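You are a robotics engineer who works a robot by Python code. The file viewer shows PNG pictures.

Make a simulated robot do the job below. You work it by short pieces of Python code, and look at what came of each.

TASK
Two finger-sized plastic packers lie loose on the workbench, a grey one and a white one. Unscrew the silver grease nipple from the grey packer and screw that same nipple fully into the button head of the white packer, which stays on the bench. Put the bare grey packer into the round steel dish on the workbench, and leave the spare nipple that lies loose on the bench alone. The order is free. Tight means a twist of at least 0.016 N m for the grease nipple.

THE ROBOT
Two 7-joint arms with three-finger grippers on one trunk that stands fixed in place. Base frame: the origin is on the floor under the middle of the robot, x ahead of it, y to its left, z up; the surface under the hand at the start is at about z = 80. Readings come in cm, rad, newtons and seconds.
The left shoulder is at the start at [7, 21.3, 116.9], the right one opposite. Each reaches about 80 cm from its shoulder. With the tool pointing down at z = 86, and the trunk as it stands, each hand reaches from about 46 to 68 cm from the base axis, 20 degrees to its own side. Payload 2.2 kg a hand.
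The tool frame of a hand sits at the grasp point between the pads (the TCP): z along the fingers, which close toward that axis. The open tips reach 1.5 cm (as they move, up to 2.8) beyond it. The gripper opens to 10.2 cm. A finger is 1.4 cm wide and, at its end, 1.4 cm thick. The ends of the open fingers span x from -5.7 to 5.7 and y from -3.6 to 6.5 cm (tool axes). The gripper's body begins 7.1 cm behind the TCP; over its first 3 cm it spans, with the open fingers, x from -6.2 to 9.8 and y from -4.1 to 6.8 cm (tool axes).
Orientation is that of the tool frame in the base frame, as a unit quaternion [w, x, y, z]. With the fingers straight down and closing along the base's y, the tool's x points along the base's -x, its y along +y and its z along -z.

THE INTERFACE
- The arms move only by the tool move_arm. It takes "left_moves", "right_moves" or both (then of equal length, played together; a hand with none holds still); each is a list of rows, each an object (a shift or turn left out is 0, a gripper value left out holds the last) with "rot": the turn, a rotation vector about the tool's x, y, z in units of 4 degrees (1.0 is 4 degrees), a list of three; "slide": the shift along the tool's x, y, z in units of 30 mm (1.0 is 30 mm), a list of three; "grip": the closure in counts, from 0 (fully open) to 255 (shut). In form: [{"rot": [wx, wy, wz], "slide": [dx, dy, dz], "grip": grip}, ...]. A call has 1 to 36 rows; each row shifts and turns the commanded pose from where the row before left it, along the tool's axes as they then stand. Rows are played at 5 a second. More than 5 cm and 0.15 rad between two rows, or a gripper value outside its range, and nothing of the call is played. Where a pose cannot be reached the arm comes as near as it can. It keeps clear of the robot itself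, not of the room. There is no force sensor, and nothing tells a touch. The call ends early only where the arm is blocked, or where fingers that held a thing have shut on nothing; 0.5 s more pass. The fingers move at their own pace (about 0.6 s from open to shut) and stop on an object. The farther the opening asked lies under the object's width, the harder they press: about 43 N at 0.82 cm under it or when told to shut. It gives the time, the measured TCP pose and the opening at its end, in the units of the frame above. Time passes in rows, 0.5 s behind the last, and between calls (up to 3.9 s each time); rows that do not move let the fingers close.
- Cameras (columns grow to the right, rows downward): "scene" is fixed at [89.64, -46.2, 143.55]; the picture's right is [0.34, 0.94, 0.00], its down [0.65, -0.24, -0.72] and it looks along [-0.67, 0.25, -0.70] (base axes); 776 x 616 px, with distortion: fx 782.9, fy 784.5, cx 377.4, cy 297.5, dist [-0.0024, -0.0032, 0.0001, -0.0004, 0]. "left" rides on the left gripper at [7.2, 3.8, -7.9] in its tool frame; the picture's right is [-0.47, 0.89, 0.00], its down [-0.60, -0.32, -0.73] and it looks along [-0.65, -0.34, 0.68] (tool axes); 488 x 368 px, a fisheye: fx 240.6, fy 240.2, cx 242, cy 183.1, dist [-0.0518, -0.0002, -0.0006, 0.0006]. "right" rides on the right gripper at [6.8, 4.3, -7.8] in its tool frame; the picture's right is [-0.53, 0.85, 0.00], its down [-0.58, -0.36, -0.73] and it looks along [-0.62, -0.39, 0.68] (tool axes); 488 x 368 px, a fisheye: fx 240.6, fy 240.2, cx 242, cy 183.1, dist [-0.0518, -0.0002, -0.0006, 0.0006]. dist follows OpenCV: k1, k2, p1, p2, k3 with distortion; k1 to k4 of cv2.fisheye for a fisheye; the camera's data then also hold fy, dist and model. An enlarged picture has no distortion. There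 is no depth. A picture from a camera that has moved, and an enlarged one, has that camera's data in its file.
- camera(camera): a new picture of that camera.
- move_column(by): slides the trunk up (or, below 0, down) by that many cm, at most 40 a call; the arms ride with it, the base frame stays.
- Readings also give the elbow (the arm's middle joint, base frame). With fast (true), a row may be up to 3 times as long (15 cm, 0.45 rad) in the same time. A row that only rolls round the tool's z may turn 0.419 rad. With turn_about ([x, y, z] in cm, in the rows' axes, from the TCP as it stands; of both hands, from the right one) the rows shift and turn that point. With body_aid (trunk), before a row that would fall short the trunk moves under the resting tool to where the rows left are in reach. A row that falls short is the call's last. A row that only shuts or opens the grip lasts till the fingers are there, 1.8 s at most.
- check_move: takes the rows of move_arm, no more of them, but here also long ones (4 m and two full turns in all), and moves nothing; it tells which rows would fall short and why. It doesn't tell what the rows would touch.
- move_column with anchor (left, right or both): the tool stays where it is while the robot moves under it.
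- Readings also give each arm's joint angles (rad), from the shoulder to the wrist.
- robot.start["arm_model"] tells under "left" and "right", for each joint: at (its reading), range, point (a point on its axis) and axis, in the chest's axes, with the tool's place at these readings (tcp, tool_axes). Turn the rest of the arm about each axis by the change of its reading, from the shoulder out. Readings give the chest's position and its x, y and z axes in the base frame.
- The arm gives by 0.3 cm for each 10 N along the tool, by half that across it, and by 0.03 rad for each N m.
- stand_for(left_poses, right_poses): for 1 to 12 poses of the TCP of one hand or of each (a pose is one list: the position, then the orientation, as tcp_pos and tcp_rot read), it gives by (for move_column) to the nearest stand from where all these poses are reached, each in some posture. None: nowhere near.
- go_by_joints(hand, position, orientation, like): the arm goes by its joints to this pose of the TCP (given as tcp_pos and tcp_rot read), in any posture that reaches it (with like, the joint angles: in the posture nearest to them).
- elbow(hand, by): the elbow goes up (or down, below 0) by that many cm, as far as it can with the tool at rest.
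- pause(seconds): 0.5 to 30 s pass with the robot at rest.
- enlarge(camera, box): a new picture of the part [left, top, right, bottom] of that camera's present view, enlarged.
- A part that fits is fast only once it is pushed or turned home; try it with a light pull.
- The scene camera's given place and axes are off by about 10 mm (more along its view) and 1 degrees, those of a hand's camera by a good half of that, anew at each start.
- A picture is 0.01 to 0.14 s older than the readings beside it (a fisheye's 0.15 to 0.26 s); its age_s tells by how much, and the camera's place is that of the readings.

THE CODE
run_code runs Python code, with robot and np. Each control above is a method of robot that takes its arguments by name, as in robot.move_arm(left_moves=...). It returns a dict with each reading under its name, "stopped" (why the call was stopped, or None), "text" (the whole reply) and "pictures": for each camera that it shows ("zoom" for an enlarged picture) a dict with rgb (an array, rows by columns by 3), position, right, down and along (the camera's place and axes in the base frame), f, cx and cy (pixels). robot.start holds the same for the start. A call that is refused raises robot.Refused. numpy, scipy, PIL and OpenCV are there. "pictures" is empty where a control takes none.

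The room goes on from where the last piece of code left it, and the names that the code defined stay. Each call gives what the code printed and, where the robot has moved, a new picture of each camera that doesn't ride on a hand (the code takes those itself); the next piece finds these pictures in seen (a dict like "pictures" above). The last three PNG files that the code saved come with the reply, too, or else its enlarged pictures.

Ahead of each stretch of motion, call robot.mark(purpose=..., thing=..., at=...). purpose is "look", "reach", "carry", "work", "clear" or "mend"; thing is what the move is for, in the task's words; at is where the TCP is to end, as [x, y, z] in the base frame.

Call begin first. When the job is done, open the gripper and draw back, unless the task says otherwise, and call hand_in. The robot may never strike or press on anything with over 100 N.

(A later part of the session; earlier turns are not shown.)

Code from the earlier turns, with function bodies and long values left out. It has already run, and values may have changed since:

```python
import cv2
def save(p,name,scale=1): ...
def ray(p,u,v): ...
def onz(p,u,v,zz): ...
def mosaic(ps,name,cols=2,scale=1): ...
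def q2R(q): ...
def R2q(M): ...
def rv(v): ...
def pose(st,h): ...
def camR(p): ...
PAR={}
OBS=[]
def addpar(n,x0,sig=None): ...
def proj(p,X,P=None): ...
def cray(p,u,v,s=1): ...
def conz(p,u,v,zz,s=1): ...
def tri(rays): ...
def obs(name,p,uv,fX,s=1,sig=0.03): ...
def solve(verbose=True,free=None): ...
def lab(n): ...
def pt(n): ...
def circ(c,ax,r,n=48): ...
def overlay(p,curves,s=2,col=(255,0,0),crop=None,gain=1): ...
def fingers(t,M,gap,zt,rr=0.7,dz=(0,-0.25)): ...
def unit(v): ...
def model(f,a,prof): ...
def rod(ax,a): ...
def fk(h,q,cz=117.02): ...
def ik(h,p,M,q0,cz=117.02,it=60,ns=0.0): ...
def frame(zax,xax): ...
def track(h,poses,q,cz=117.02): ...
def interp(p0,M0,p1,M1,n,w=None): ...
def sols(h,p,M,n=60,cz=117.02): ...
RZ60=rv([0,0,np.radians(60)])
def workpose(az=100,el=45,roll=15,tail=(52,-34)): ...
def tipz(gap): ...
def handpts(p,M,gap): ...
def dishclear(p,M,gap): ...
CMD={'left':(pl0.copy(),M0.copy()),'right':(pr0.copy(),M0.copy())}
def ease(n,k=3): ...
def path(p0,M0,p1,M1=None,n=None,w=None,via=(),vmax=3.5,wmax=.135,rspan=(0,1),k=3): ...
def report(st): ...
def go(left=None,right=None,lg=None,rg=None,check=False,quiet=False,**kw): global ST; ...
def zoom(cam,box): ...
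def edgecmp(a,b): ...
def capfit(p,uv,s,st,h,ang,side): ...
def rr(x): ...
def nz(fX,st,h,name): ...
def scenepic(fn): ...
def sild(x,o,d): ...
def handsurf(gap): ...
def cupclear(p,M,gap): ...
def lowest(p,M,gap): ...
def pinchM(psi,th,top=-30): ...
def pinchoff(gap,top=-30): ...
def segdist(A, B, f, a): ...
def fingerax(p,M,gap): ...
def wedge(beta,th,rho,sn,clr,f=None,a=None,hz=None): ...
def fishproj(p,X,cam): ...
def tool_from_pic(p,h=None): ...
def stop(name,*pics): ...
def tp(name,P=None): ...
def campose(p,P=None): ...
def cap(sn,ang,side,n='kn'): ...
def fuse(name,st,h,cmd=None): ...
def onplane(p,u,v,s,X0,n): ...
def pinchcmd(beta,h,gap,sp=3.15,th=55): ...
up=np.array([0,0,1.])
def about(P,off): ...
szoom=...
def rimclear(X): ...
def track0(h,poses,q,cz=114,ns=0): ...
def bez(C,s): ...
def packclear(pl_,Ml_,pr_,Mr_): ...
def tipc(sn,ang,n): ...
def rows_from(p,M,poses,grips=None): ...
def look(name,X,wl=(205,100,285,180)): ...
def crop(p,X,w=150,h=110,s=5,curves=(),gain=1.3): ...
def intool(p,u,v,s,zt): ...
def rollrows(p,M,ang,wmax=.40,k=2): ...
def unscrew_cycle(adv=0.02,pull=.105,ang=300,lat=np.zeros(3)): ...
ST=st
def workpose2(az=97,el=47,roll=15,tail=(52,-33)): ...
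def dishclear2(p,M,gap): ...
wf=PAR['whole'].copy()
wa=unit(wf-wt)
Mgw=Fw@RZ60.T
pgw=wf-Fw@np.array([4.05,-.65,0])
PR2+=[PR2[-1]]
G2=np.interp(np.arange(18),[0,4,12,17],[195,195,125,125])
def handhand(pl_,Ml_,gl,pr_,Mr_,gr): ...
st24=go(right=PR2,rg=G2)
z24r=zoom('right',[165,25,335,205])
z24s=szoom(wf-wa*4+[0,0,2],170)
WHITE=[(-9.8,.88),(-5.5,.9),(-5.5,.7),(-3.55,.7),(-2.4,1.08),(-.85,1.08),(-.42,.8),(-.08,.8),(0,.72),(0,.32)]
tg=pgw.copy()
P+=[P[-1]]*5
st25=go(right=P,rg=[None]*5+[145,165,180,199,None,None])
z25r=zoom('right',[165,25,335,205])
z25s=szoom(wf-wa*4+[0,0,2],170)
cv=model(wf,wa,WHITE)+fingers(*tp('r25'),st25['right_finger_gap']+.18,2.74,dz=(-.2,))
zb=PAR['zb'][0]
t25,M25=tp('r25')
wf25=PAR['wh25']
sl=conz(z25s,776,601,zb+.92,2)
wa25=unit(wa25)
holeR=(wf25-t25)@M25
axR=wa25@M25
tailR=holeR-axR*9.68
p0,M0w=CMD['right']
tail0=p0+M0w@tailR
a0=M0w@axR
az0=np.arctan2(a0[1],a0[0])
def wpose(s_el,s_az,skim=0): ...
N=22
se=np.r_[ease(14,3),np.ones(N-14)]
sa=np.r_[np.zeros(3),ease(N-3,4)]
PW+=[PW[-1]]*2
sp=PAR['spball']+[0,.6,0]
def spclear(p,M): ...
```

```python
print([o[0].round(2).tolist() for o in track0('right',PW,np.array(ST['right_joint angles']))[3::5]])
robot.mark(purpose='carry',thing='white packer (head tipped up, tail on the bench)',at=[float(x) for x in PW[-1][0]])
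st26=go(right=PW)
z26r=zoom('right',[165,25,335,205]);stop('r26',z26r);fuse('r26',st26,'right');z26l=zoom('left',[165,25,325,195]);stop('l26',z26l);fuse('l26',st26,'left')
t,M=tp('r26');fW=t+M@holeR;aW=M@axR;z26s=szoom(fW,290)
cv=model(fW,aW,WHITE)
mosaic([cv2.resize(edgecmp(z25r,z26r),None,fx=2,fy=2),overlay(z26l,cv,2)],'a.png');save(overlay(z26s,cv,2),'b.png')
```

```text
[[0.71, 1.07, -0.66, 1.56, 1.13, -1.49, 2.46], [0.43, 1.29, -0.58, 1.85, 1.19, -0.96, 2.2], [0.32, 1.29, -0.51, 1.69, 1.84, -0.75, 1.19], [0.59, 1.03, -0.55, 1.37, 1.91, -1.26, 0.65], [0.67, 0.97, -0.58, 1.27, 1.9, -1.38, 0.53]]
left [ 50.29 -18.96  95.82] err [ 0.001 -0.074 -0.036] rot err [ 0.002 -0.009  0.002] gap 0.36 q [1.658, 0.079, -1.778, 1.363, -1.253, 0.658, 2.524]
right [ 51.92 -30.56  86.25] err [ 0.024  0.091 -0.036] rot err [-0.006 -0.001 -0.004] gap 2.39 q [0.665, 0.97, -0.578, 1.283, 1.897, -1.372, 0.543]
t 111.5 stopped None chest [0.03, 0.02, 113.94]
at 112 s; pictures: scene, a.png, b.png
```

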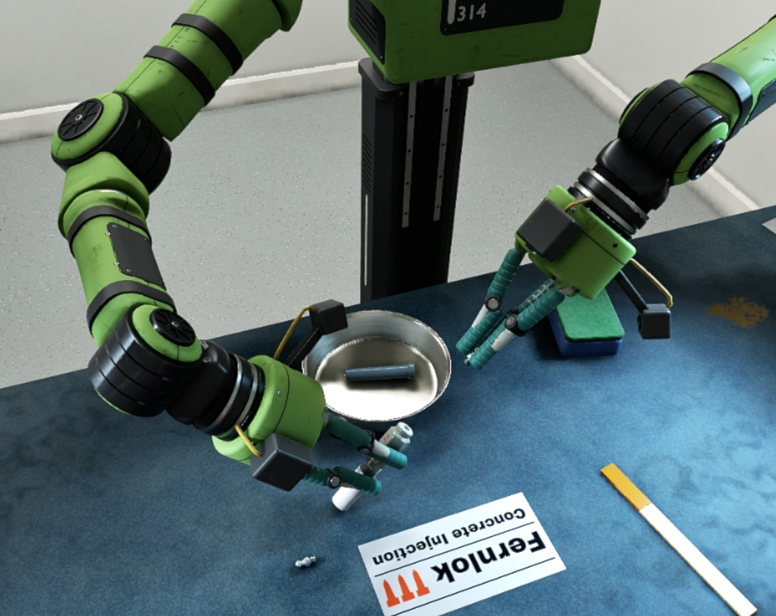

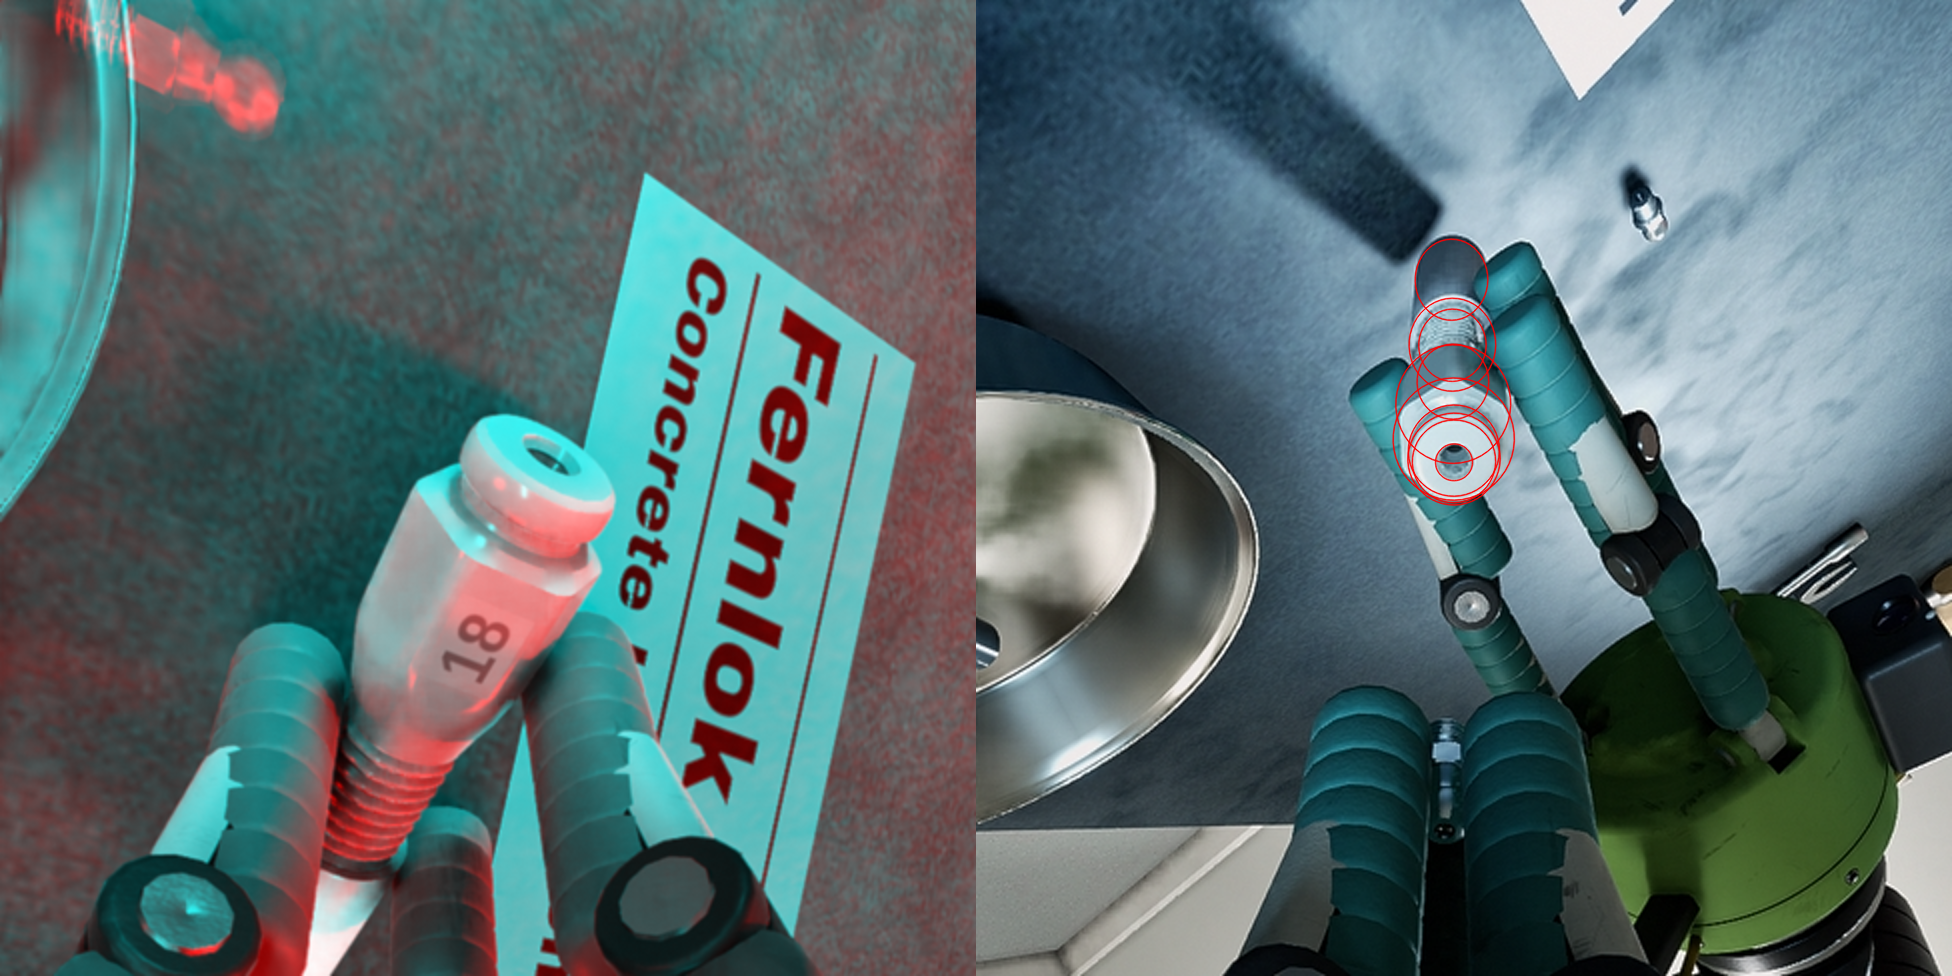

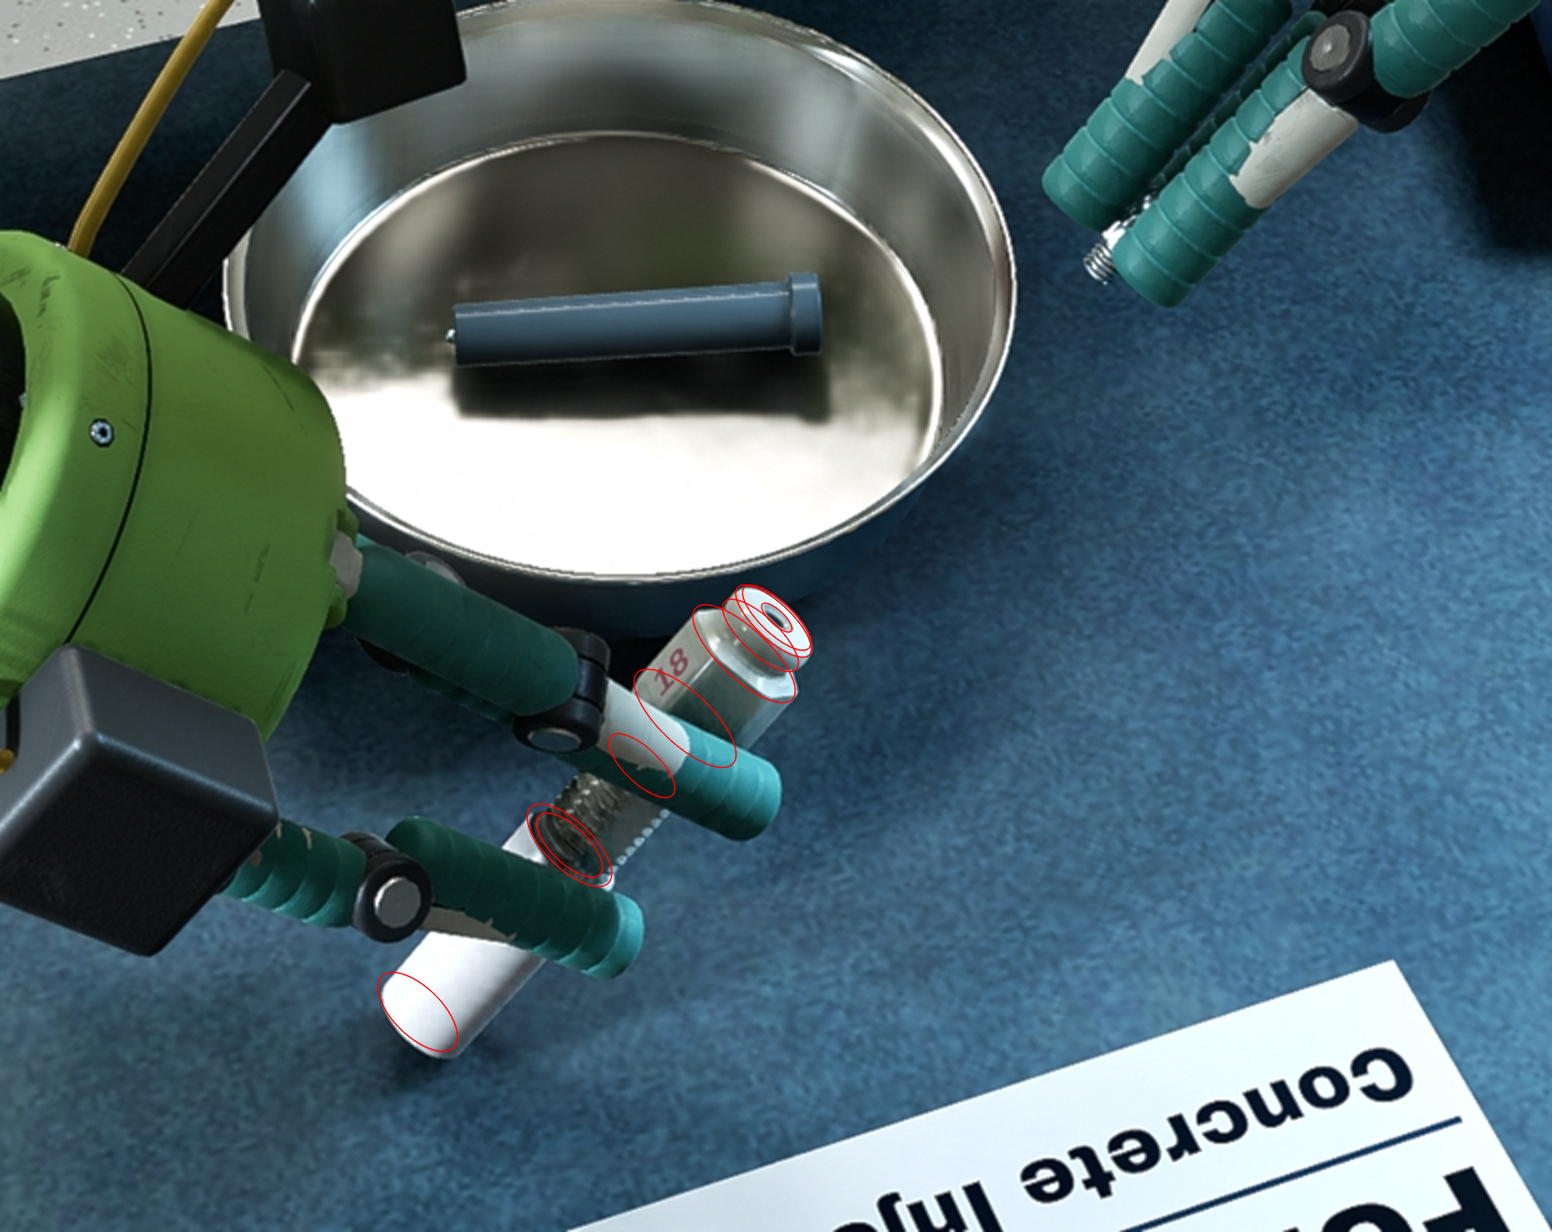

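```python
obs('lab26',z26r,(646,173),lab('LB'),2,.02);obs('lab26',z26r,(916,362),lab('LC'),2,.02);obs('lab26',z26l,(1580-976,100),lab('LA'),2,.02);obs('sp26',z26l,(1654-976,225),pt('spball'),2,.03)
obs('k26',z26s,(396,902),cap('r26',210,-1,'kn25'),2,.03);obs('k26',z26l,(1471-976,606),cap('r26',-30,1,'kn25'),2,.03)
addpar('wh26',fW);obs('wh26',z26r,(550,453),pt('wh26'),2,.015);obs('wh26',z26s,(775,617),pt('wh26'),2,.02);obs('wh26',z26l,(1455-976,462),pt('wh26'),2,.02)
addpar('wt26',fW-aW*9.68);obs('wt26',z26s,(422,1016),pt('wt26'),2,.03);obs('wt26',z26l,(1450-976,277),pt('wt26'),2,.03)
solve(False,free=['wh26','wt26','r26','l26']);print({k:PAR[k] for k in ['wh26','wt26','r26','l26']},fW);print([(n,(f(PAR)*s).round(3)) for n,f,s in OBS if '26' in n])
a2=unit(PAR['wh26']-PAR['wt26']);print(aW,a2,np.linalg.norm(PAR['wh26']-PAR['wt26']),PAR['wt26'][2]-.87*np.cos(np.radians(47))-zb)
aW=unit(aW+a2);fW=PAR['wh26'].copy()
tL,MLt=tp('l26');eL=tL-CMD['left'][0];print(eL)
Mt=frame(-aW,CMD['left'][1][:,0]);tg=fW+aW*(3.14+.4)-eL*.5
P=path(*CMD['left'],tg,Mt,via=[tg+aW*3],n=11,k=4,rspan=(0,.6));P+=[P[-1]]*2
robot.mark(purpose='carry',thing='grease nipple (to the button head of the white packer)',at=[float(x) for x in fW+aW*3.14])
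st27=go(left=P)
def look3(name):
    zl=zoom('left',(205,100,285,180));stop('l'+name,zl);fuse('l'+name,ST,'left');zr=zoom('right',(228,62,308,142));zr['stop']='r26';zs=szoom(fW,130);return zl,zr,zs
def show3(zl,zr,zs,d=(0,.4),name='a.png'):
    cv=[circ(fW+aW*x,aW,.3) for x in d]+[(np.array([fW+aW*1.0,fW+aW*3]),(255,255,0))]
    mosaic([overlay(zr,cv,2,gain=1.2),crop(zs,fW+aW*.3,122,122,4,curves=cv,gain=1.1)],name)
z27=look3('27');show3(*z27);save(overlay(z27[0],[],2,gain=1.4),'b.png')
```

```text
{'wh26': array([ 51.217, -26.498,  87.911]), 'wt26': array([ 52.049, -32.954,  80.748]), 'r26': array([-0.006, -0.021,  0.038,  0.   ,  0.   , -0.   ]), 'l26': array([ 0.026,  0.053,  0.049, -0.   , -0.001,  0.001])} [ 51.203 -26.478  87.89 ]
[('lab26', array([ 0.001, -0.024])), ('lab26', array([-0.001,  0.013])), ('lab26', array([-0.007, -0.049])), ('sp26', array([0.08 , 0.076])), ('k26', array([0.018, 0.038])), ('k26', array([0.019, 0.024])), ('wh26', array([0.008, 0.01 ])), ('wh26', array([0.008, 0.003])), ('wh26', array([-0.025,  0.012])), ('wt26', array([-0.009, -0.016])), ('wt26', array([ 0.005, -0.015]))]
[-0.08   0.674  0.734] [-0.086  0.667  0.74 ] 9.679358052686881 0.019875210937357224
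[0.011 0.024 0.04 ]
left [ 50.97 -24.16  90.47] err [ 0.051 -0.024 -0.031] rot err [-0.005  0.     0.001] gap 0.36 q [1.513, -0.133, -1.78, 1.059, -1.241, 0.654, 2.402]
right [ 51.92 -30.57  86.24] err [ 0.024  0.081 -0.046] rot err [-0.006  0.001 -0.003] gap 2.39 q [0.665, 0.97, -0.578, 1.283, 1.897, -1.372, 0.543]
t 114.2 stopped None chest [0.03, 0.01, 113.94]
at 114 s; pictures: scene, a.png, b.png
```

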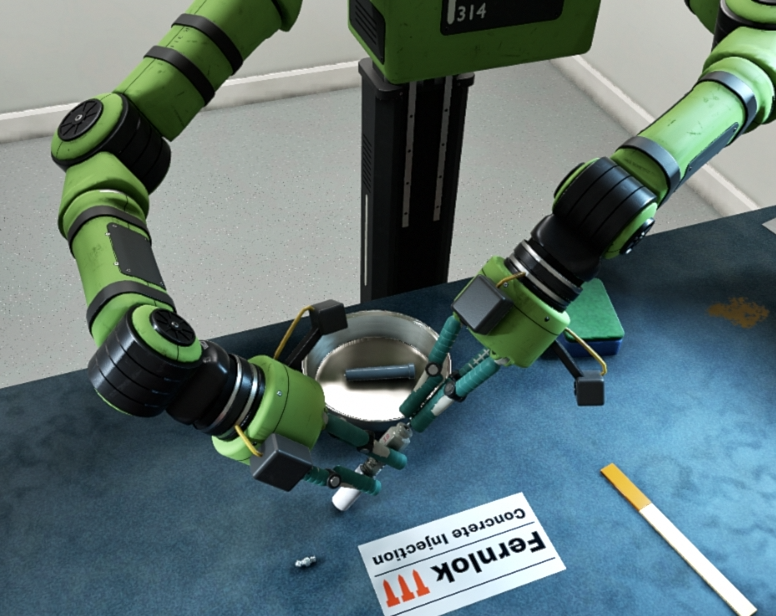

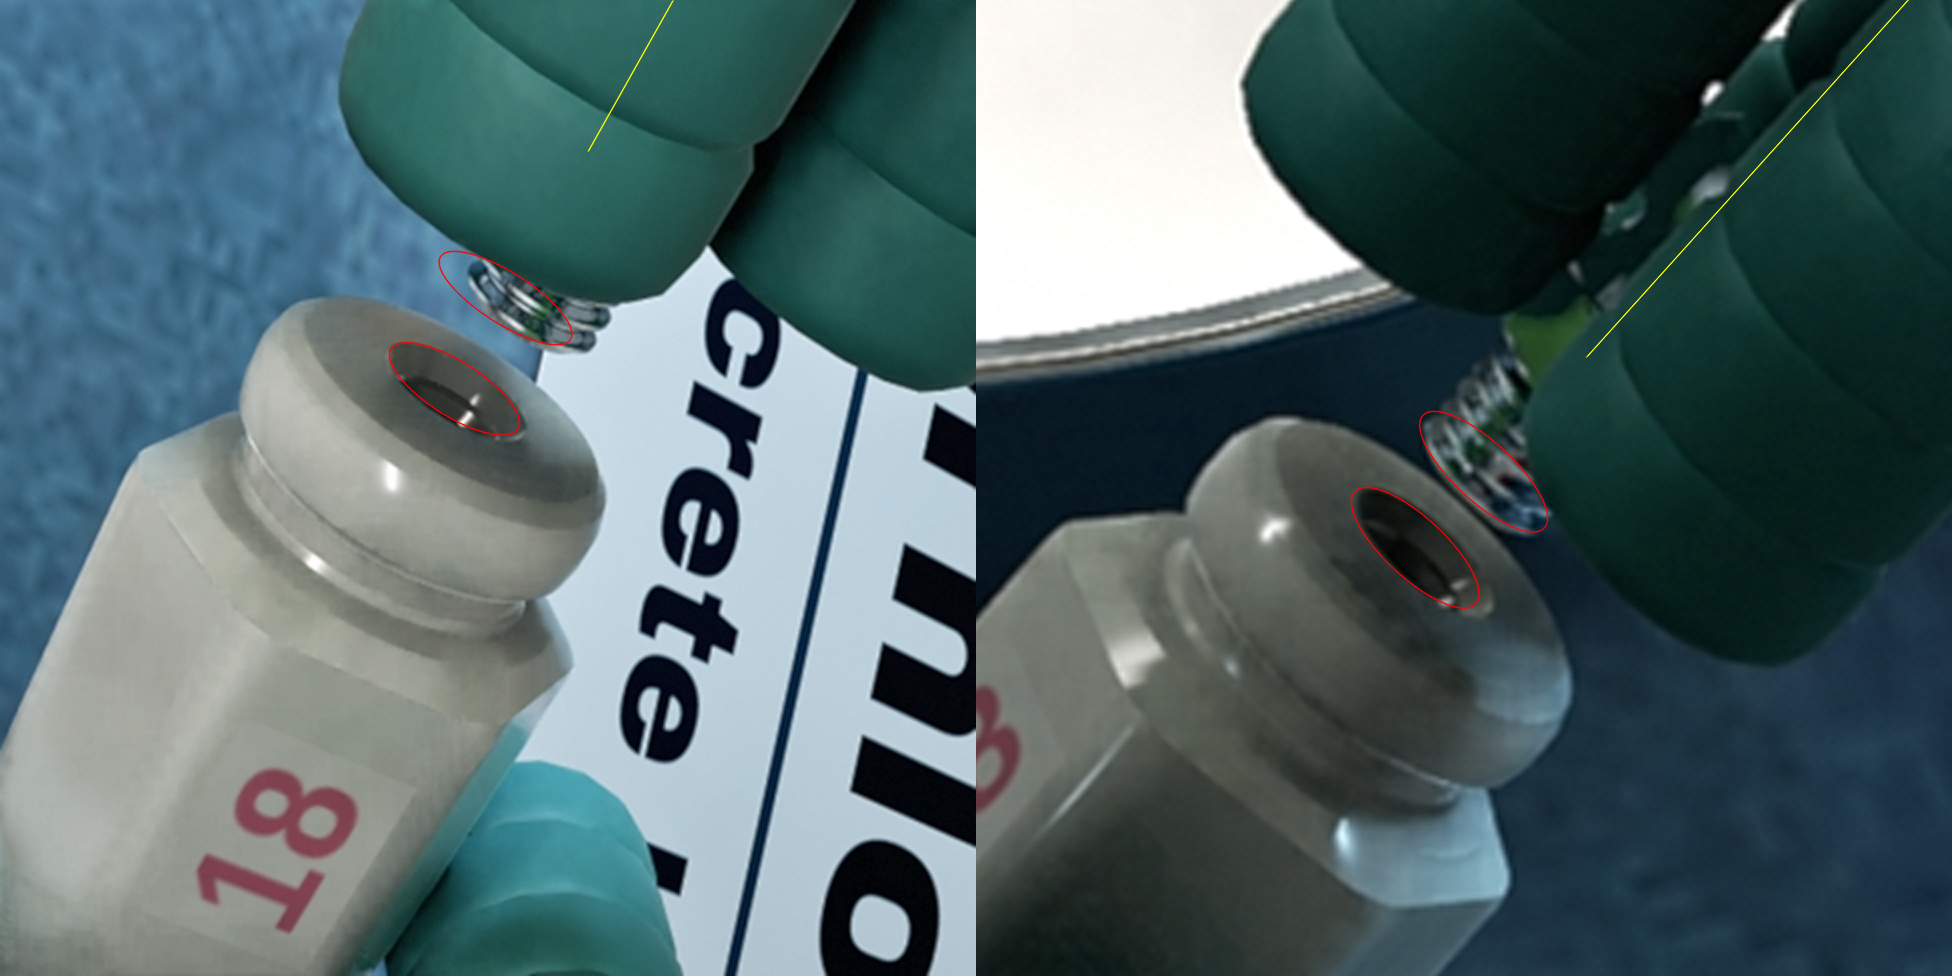

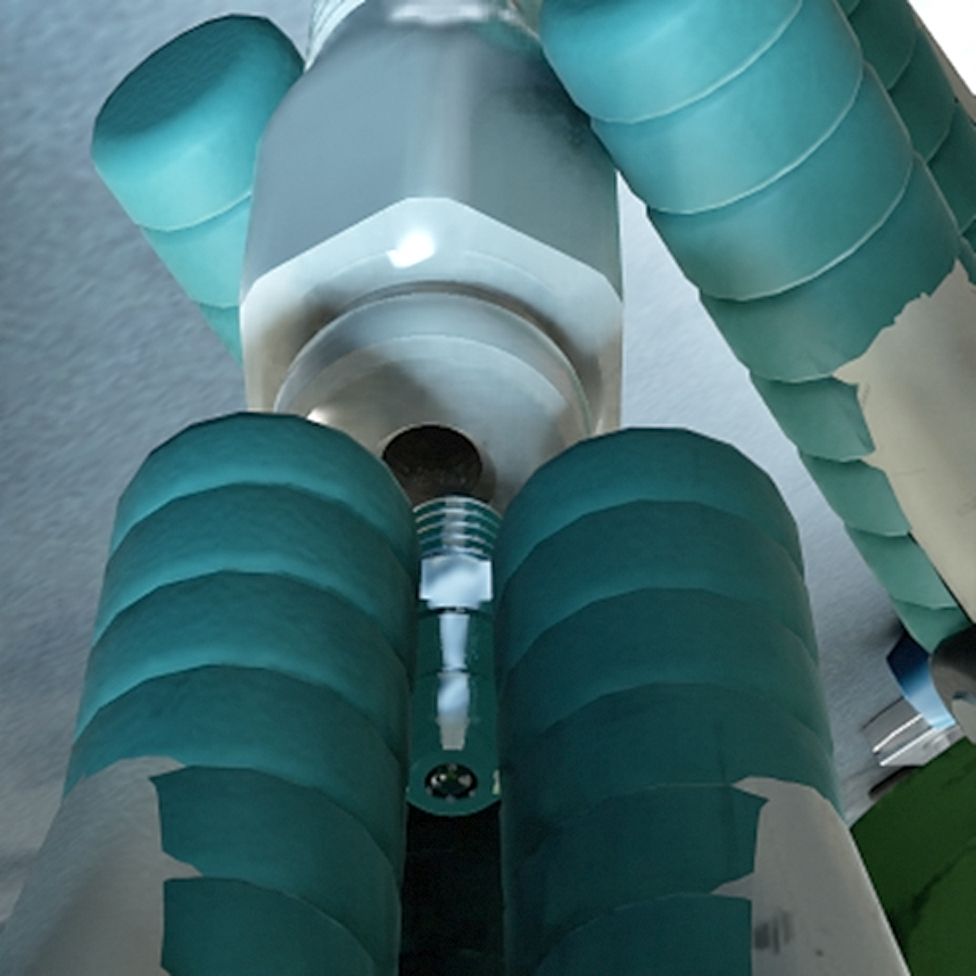

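```python
def jac(p,X): return np.stack([(proj(p,X+e*.05)-proj(p,X-e*.05))/.1 for e in np.eye(3)],1)
def reld(z,dr,ds,dl=None):
    X=fW+aW*.2;A=np.vstack([jac(z[1],X),jac(z[2],X)]);b=np.r_[np.array(dr)/2,np.array(ds)/4]
    if dl is not None: A=np.vstack([A,jac(z[0],X)[:1]]);b=np.r_[b,dl/2]
    d=np.linalg.lstsq(A,b,rcond=None)[0];print('d',d,'axial',d@aW,'lat',d-aW*(d@aW),'res px',A@d-b);return d
d=reld(z27,(75,-84),(64,-78),25)
p,M=CMD['left'];lat=d-aW*(d@aW);p1=p-lat-aW*(d@aW-.13)
st28=go(left=[(p-lat*.7-aW*.08,M),(p-lat-aW*.2,M),(p1,M),(p1,M),(p1,M),(p1,M)])
z28=look3('28');show3(*z28,d=(0,));save(overlay(z28[0],[],2,gain=1.4),'b.png')
```

```text
d [0.023 0.225 0.406] axial 0.4484283730634826 lat [ 0.06  -0.076  0.076] res px [ 0.527  0.581  0.161 -0.527 -0.777]
left [ 50.97 -24.35  90.19] err [ 0.085 -0.076 -0.001] rot err [-0.005  0.     0.001] gap 0.36 q [1.508, -0.138, -1.785, 1.058, -1.244, 0.649, 2.405]
right [ 51.91 -30.55  86.23] err [ 0.014  0.101 -0.056] rot err [-0.006  0.001 -0.003] gap 2.39 q [0.665, 0.97, -0.578, 1.283, 1.897, -1.372, 0.543]
t 115.5 stopped None chest [0.03, 0.02, 113.94]
at 116 s; pictures: scene, a.png, b.png
```

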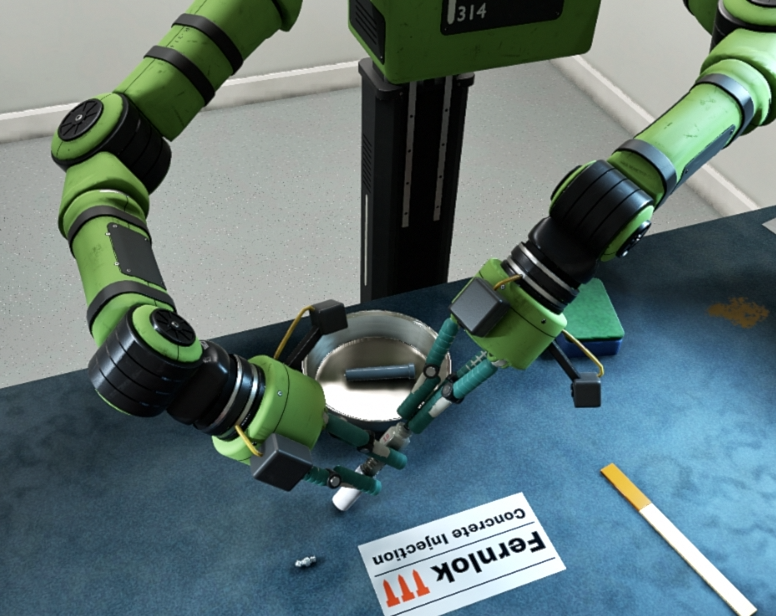

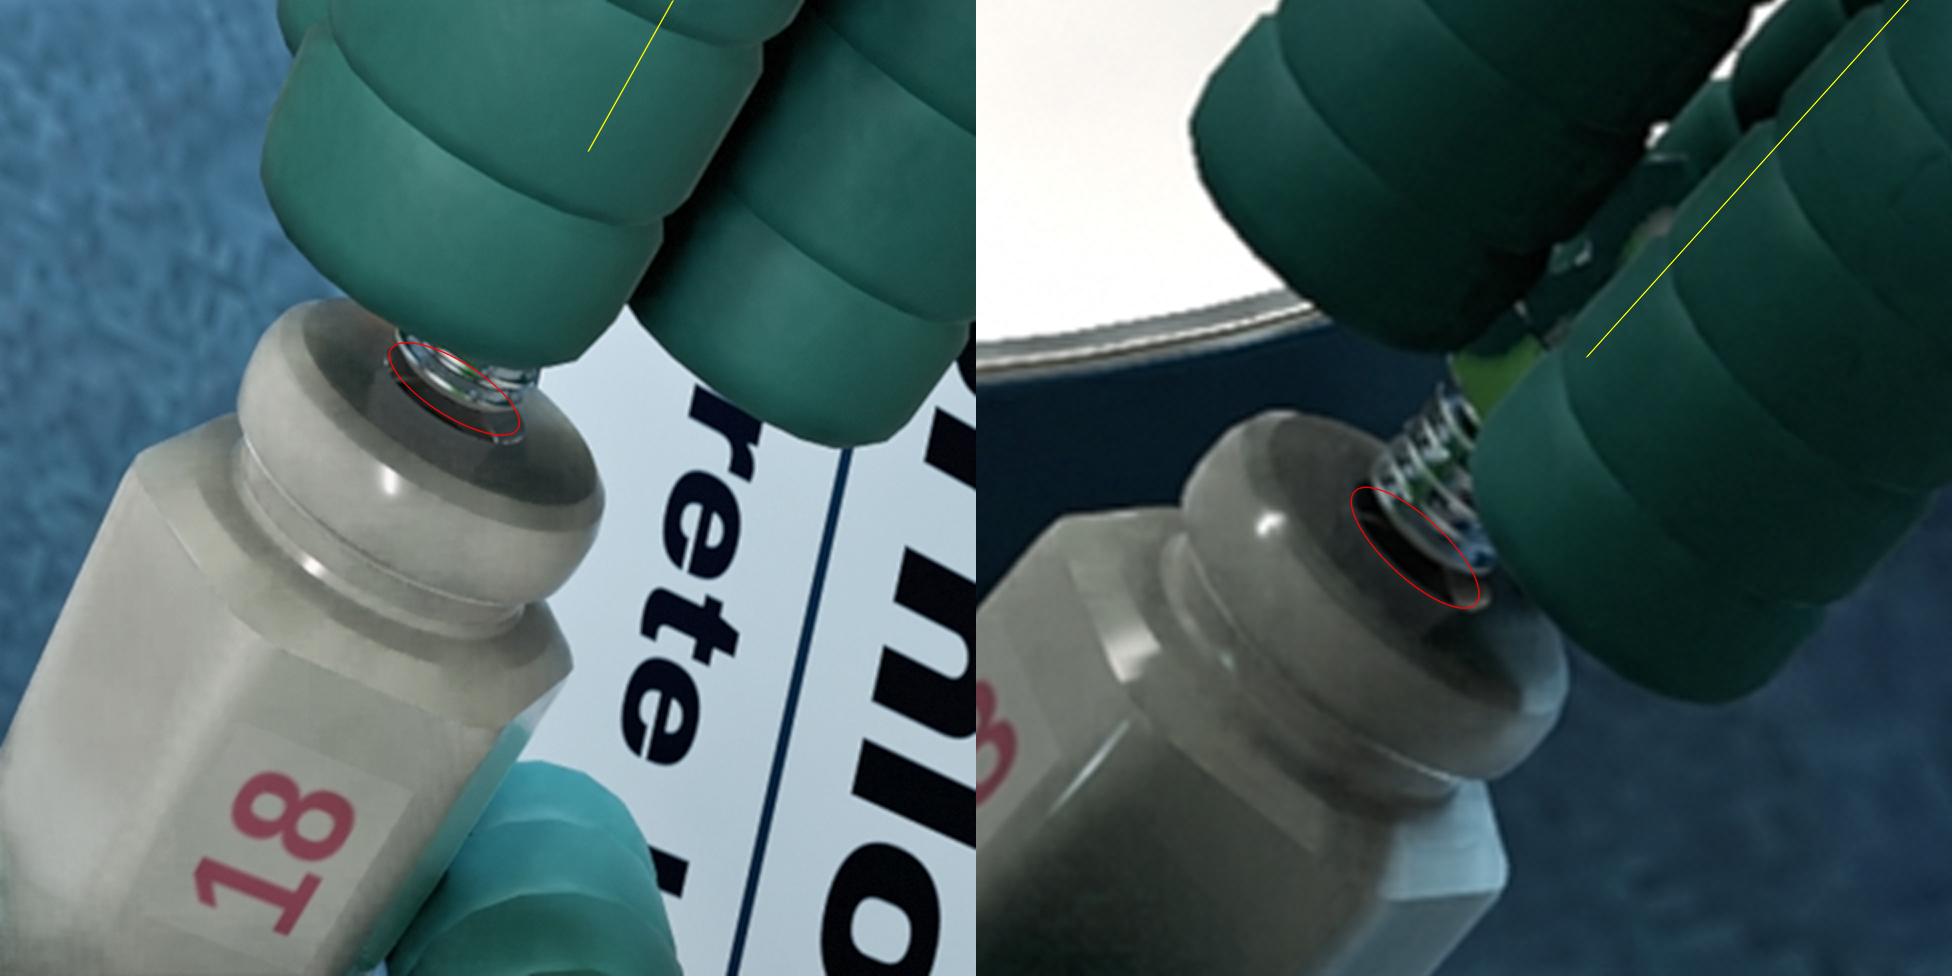

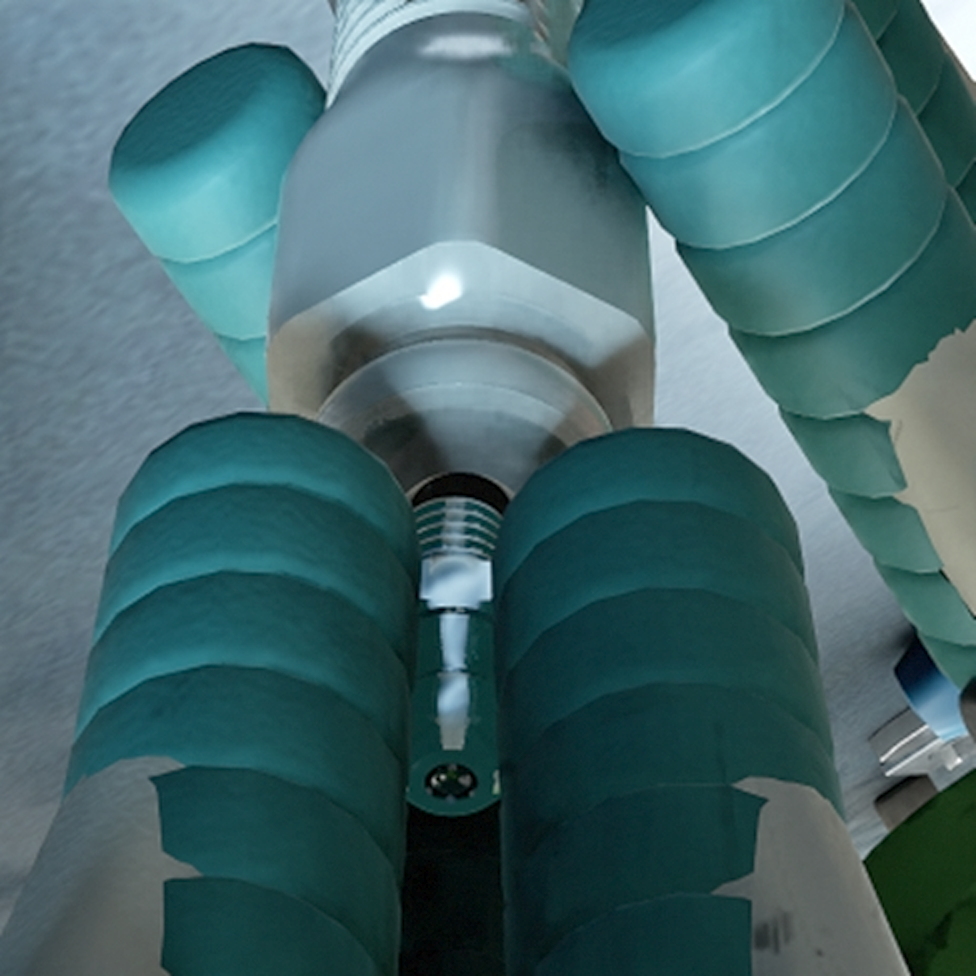

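```python
d=reld(z28,(460-453,365-394),(1432-1417,518-547),457-461);lat=d-aW*(d@aW)
p,M=CMD['left'];p1=p-lat*.7-aW*(d@aW+.30)
B=rollrows(p1,M,np.radians(290),.3,3)
print(min(handhand(p1-aW*.4,b[1],1.5,*CMD['right'],2.6) for b in B),min(min(dishclear2(p1-aW*.4,b[1],1.5).values()) for b in B))
P=[(p+(p1-p)*s,M) for s in (.3,.6,.85,1,1)]+B+[B[-1]]
ck=go(left=P,check=True);print(len(P),ck)
if ck.startswith('every'):
    robot.mark(purpose='work',thing='grease nipple (screw into the white packer)',at=[float(x) for x in fW+aW*2.7])
    st29=go(left=P)
    z29=look3('29');show3(*z29,d=(0,));save(overlay(z29[0],[],2,gain=1.4),'b.png')
```

```text
d [-0.046  0.071  0.088] axial 0.11633536646131523 lat [-0.036 -0.007  0.002] res px [ 0.301  0.172 -0.116 -0.113 -0.385]
1.53 3.19
26 every row is in reach
left [ 51.06 -24.44  89.92] err [0.115 0.108 0.038] rot err [-0.001 -0.007  0.004] gap 0.36 q [1.365, -0.136, -1.552, 1.04, -1.527, 0.796, -2.62]
right [ 51.88 -30.65  86.14] err [-0.016  0.001 -0.146] rot err [-0.004 -0.002  0.002] gap 2.39 q [0.667, 0.965, -0.578, 1.271, 1.899, -1.379, 0.531]
t 121.0 stopped None chest [0.02, 0.03, 113.94]
at 121 s; pictures: scene, a.png, b.png
```

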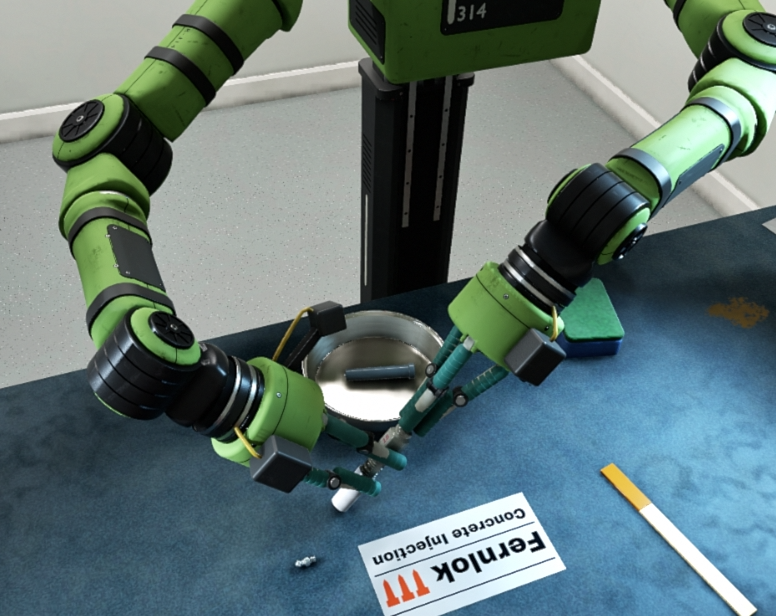

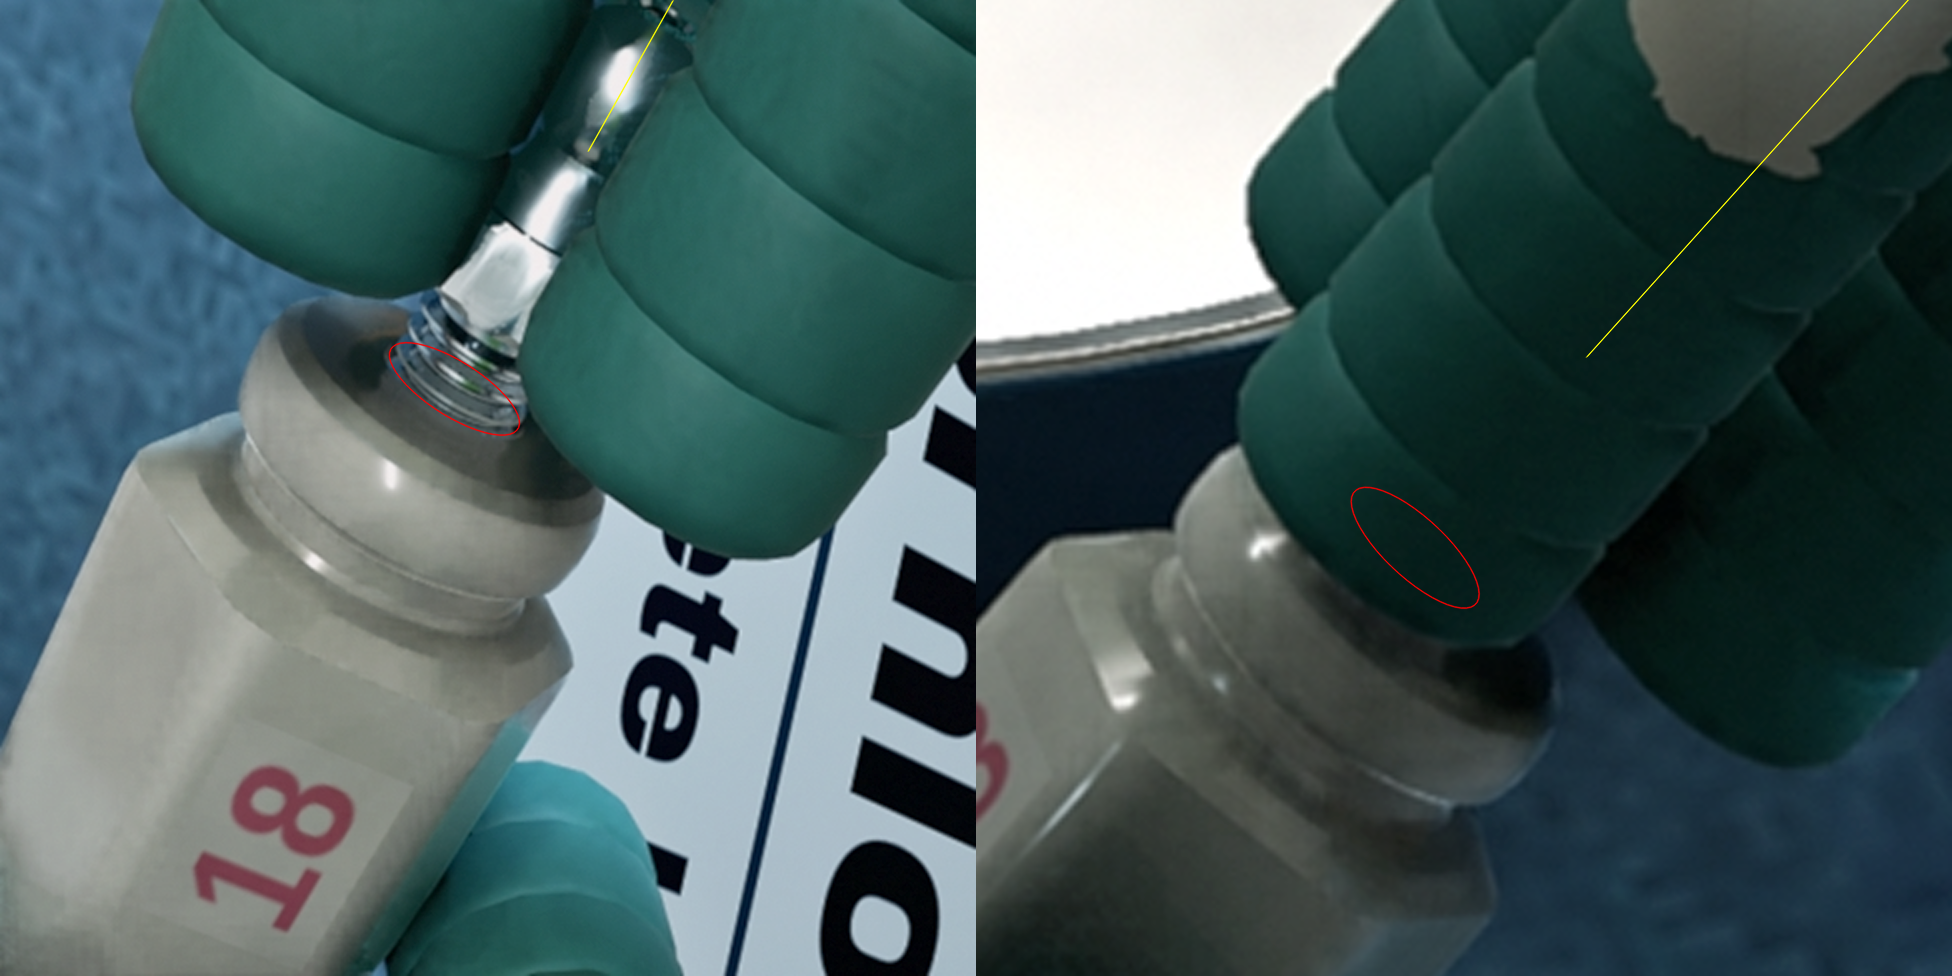

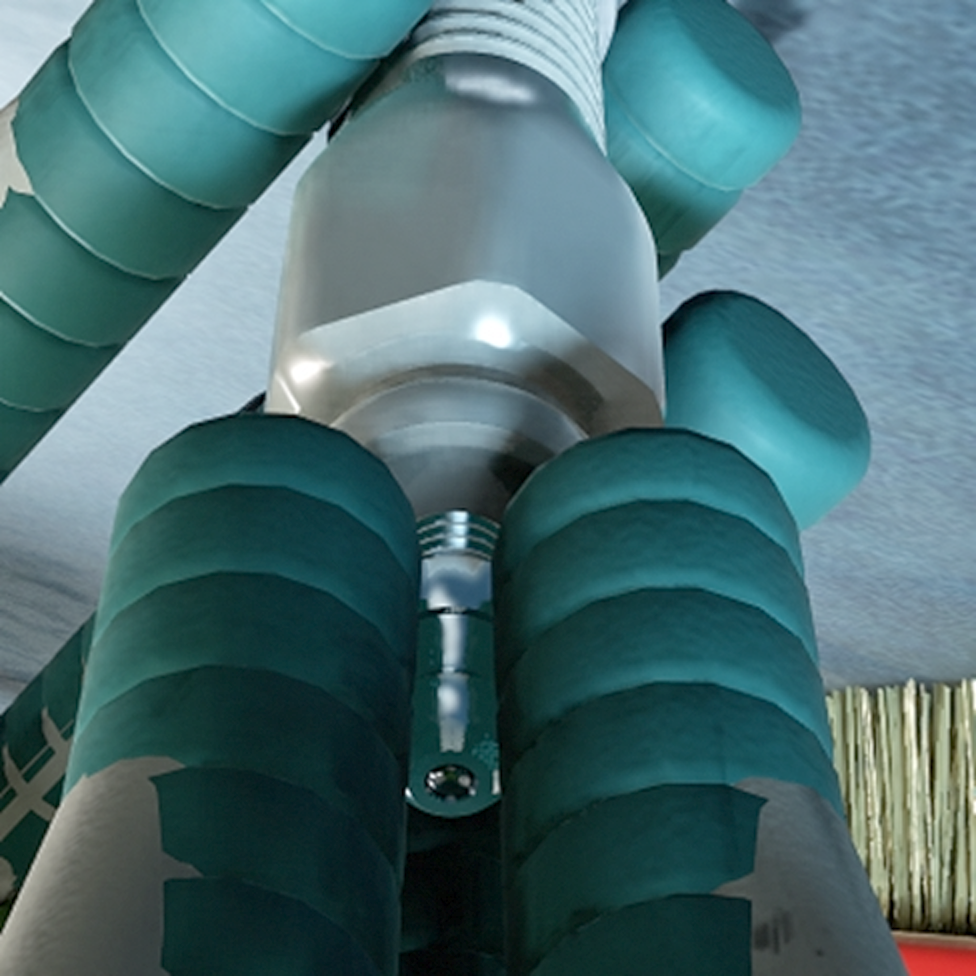

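```python
p,M=CMD['left'];PRESS=p.copy();p1=p+aW*.38
st30=go(left=[(p+(p1-p)*s,M) for s in (.4,.75,1,1,1,1)])
z30=look3('30');mosaic([overlay(z29[1],[],2),overlay(z30[1],[],2)],'a.png')
```

```text
left [ 51.01 -24.34  90.1 ] err [ 0.097 -0.047 -0.062] rot err [-0.    -0.004  0.006] gap 0.36 q [1.367, -0.131, -1.552, 1.047, -1.527, 0.798, -2.616]
right [ 51.75 -30.43  86.25] err [-0.146  0.221 -0.036] rot err [ 0.003 -0.001  0.005] gap 2.39 q [0.667, 0.965, -0.576, 1.274, 1.902, -1.377, 0.534]
t 122.3 stopped None chest [0.03, 0.02, 113.94]
at 122 s; pictures: scene, a.png
```

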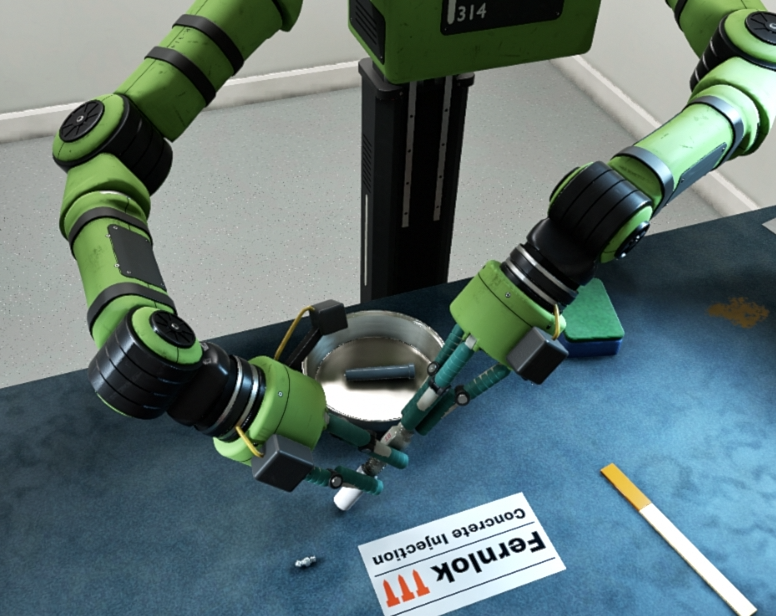

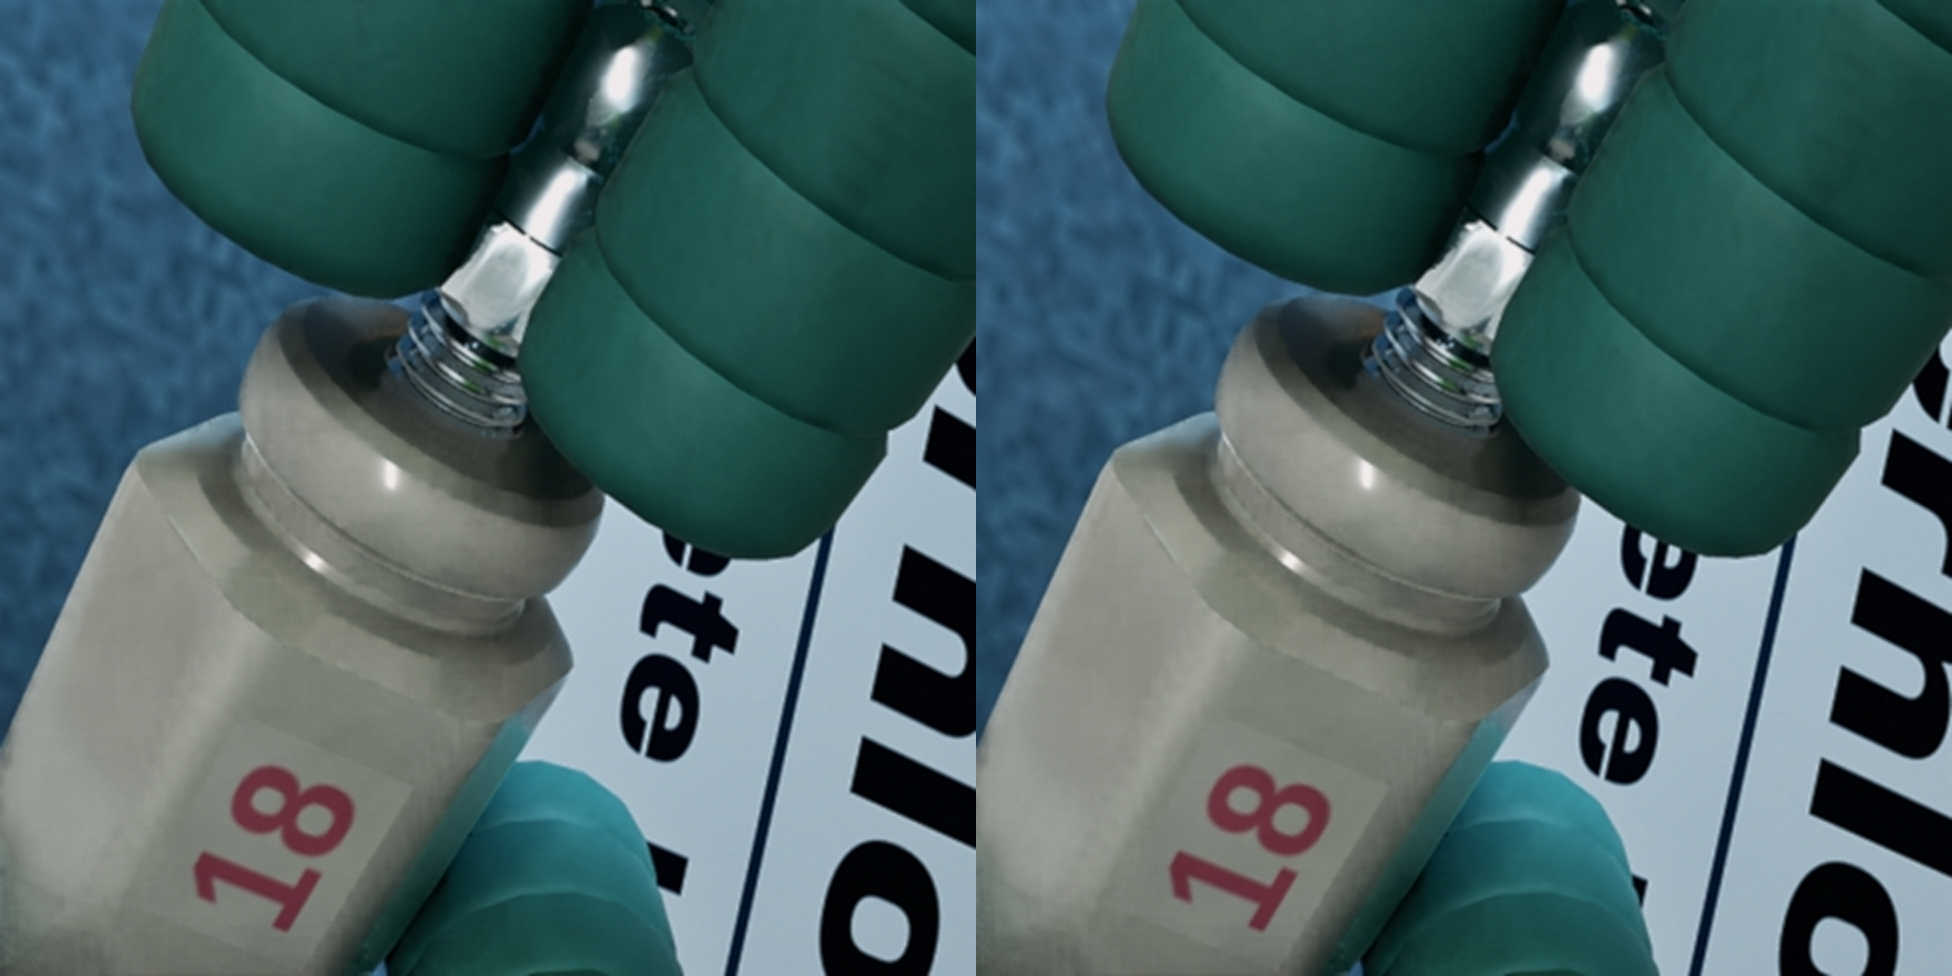

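```python
z31=look3('31')
mosaic([z31[0]['rgb'],z31[1]['rgb'],z31[2]['rgb']],'a.png') if False else show3(*z31,d=(0,))
print([z['rgb'].shape for z in z31])
```

```text
[(488, 488, 3), (488, 488, 3), (616, 776, 3)]
at 122 s; pictures: a.png
```

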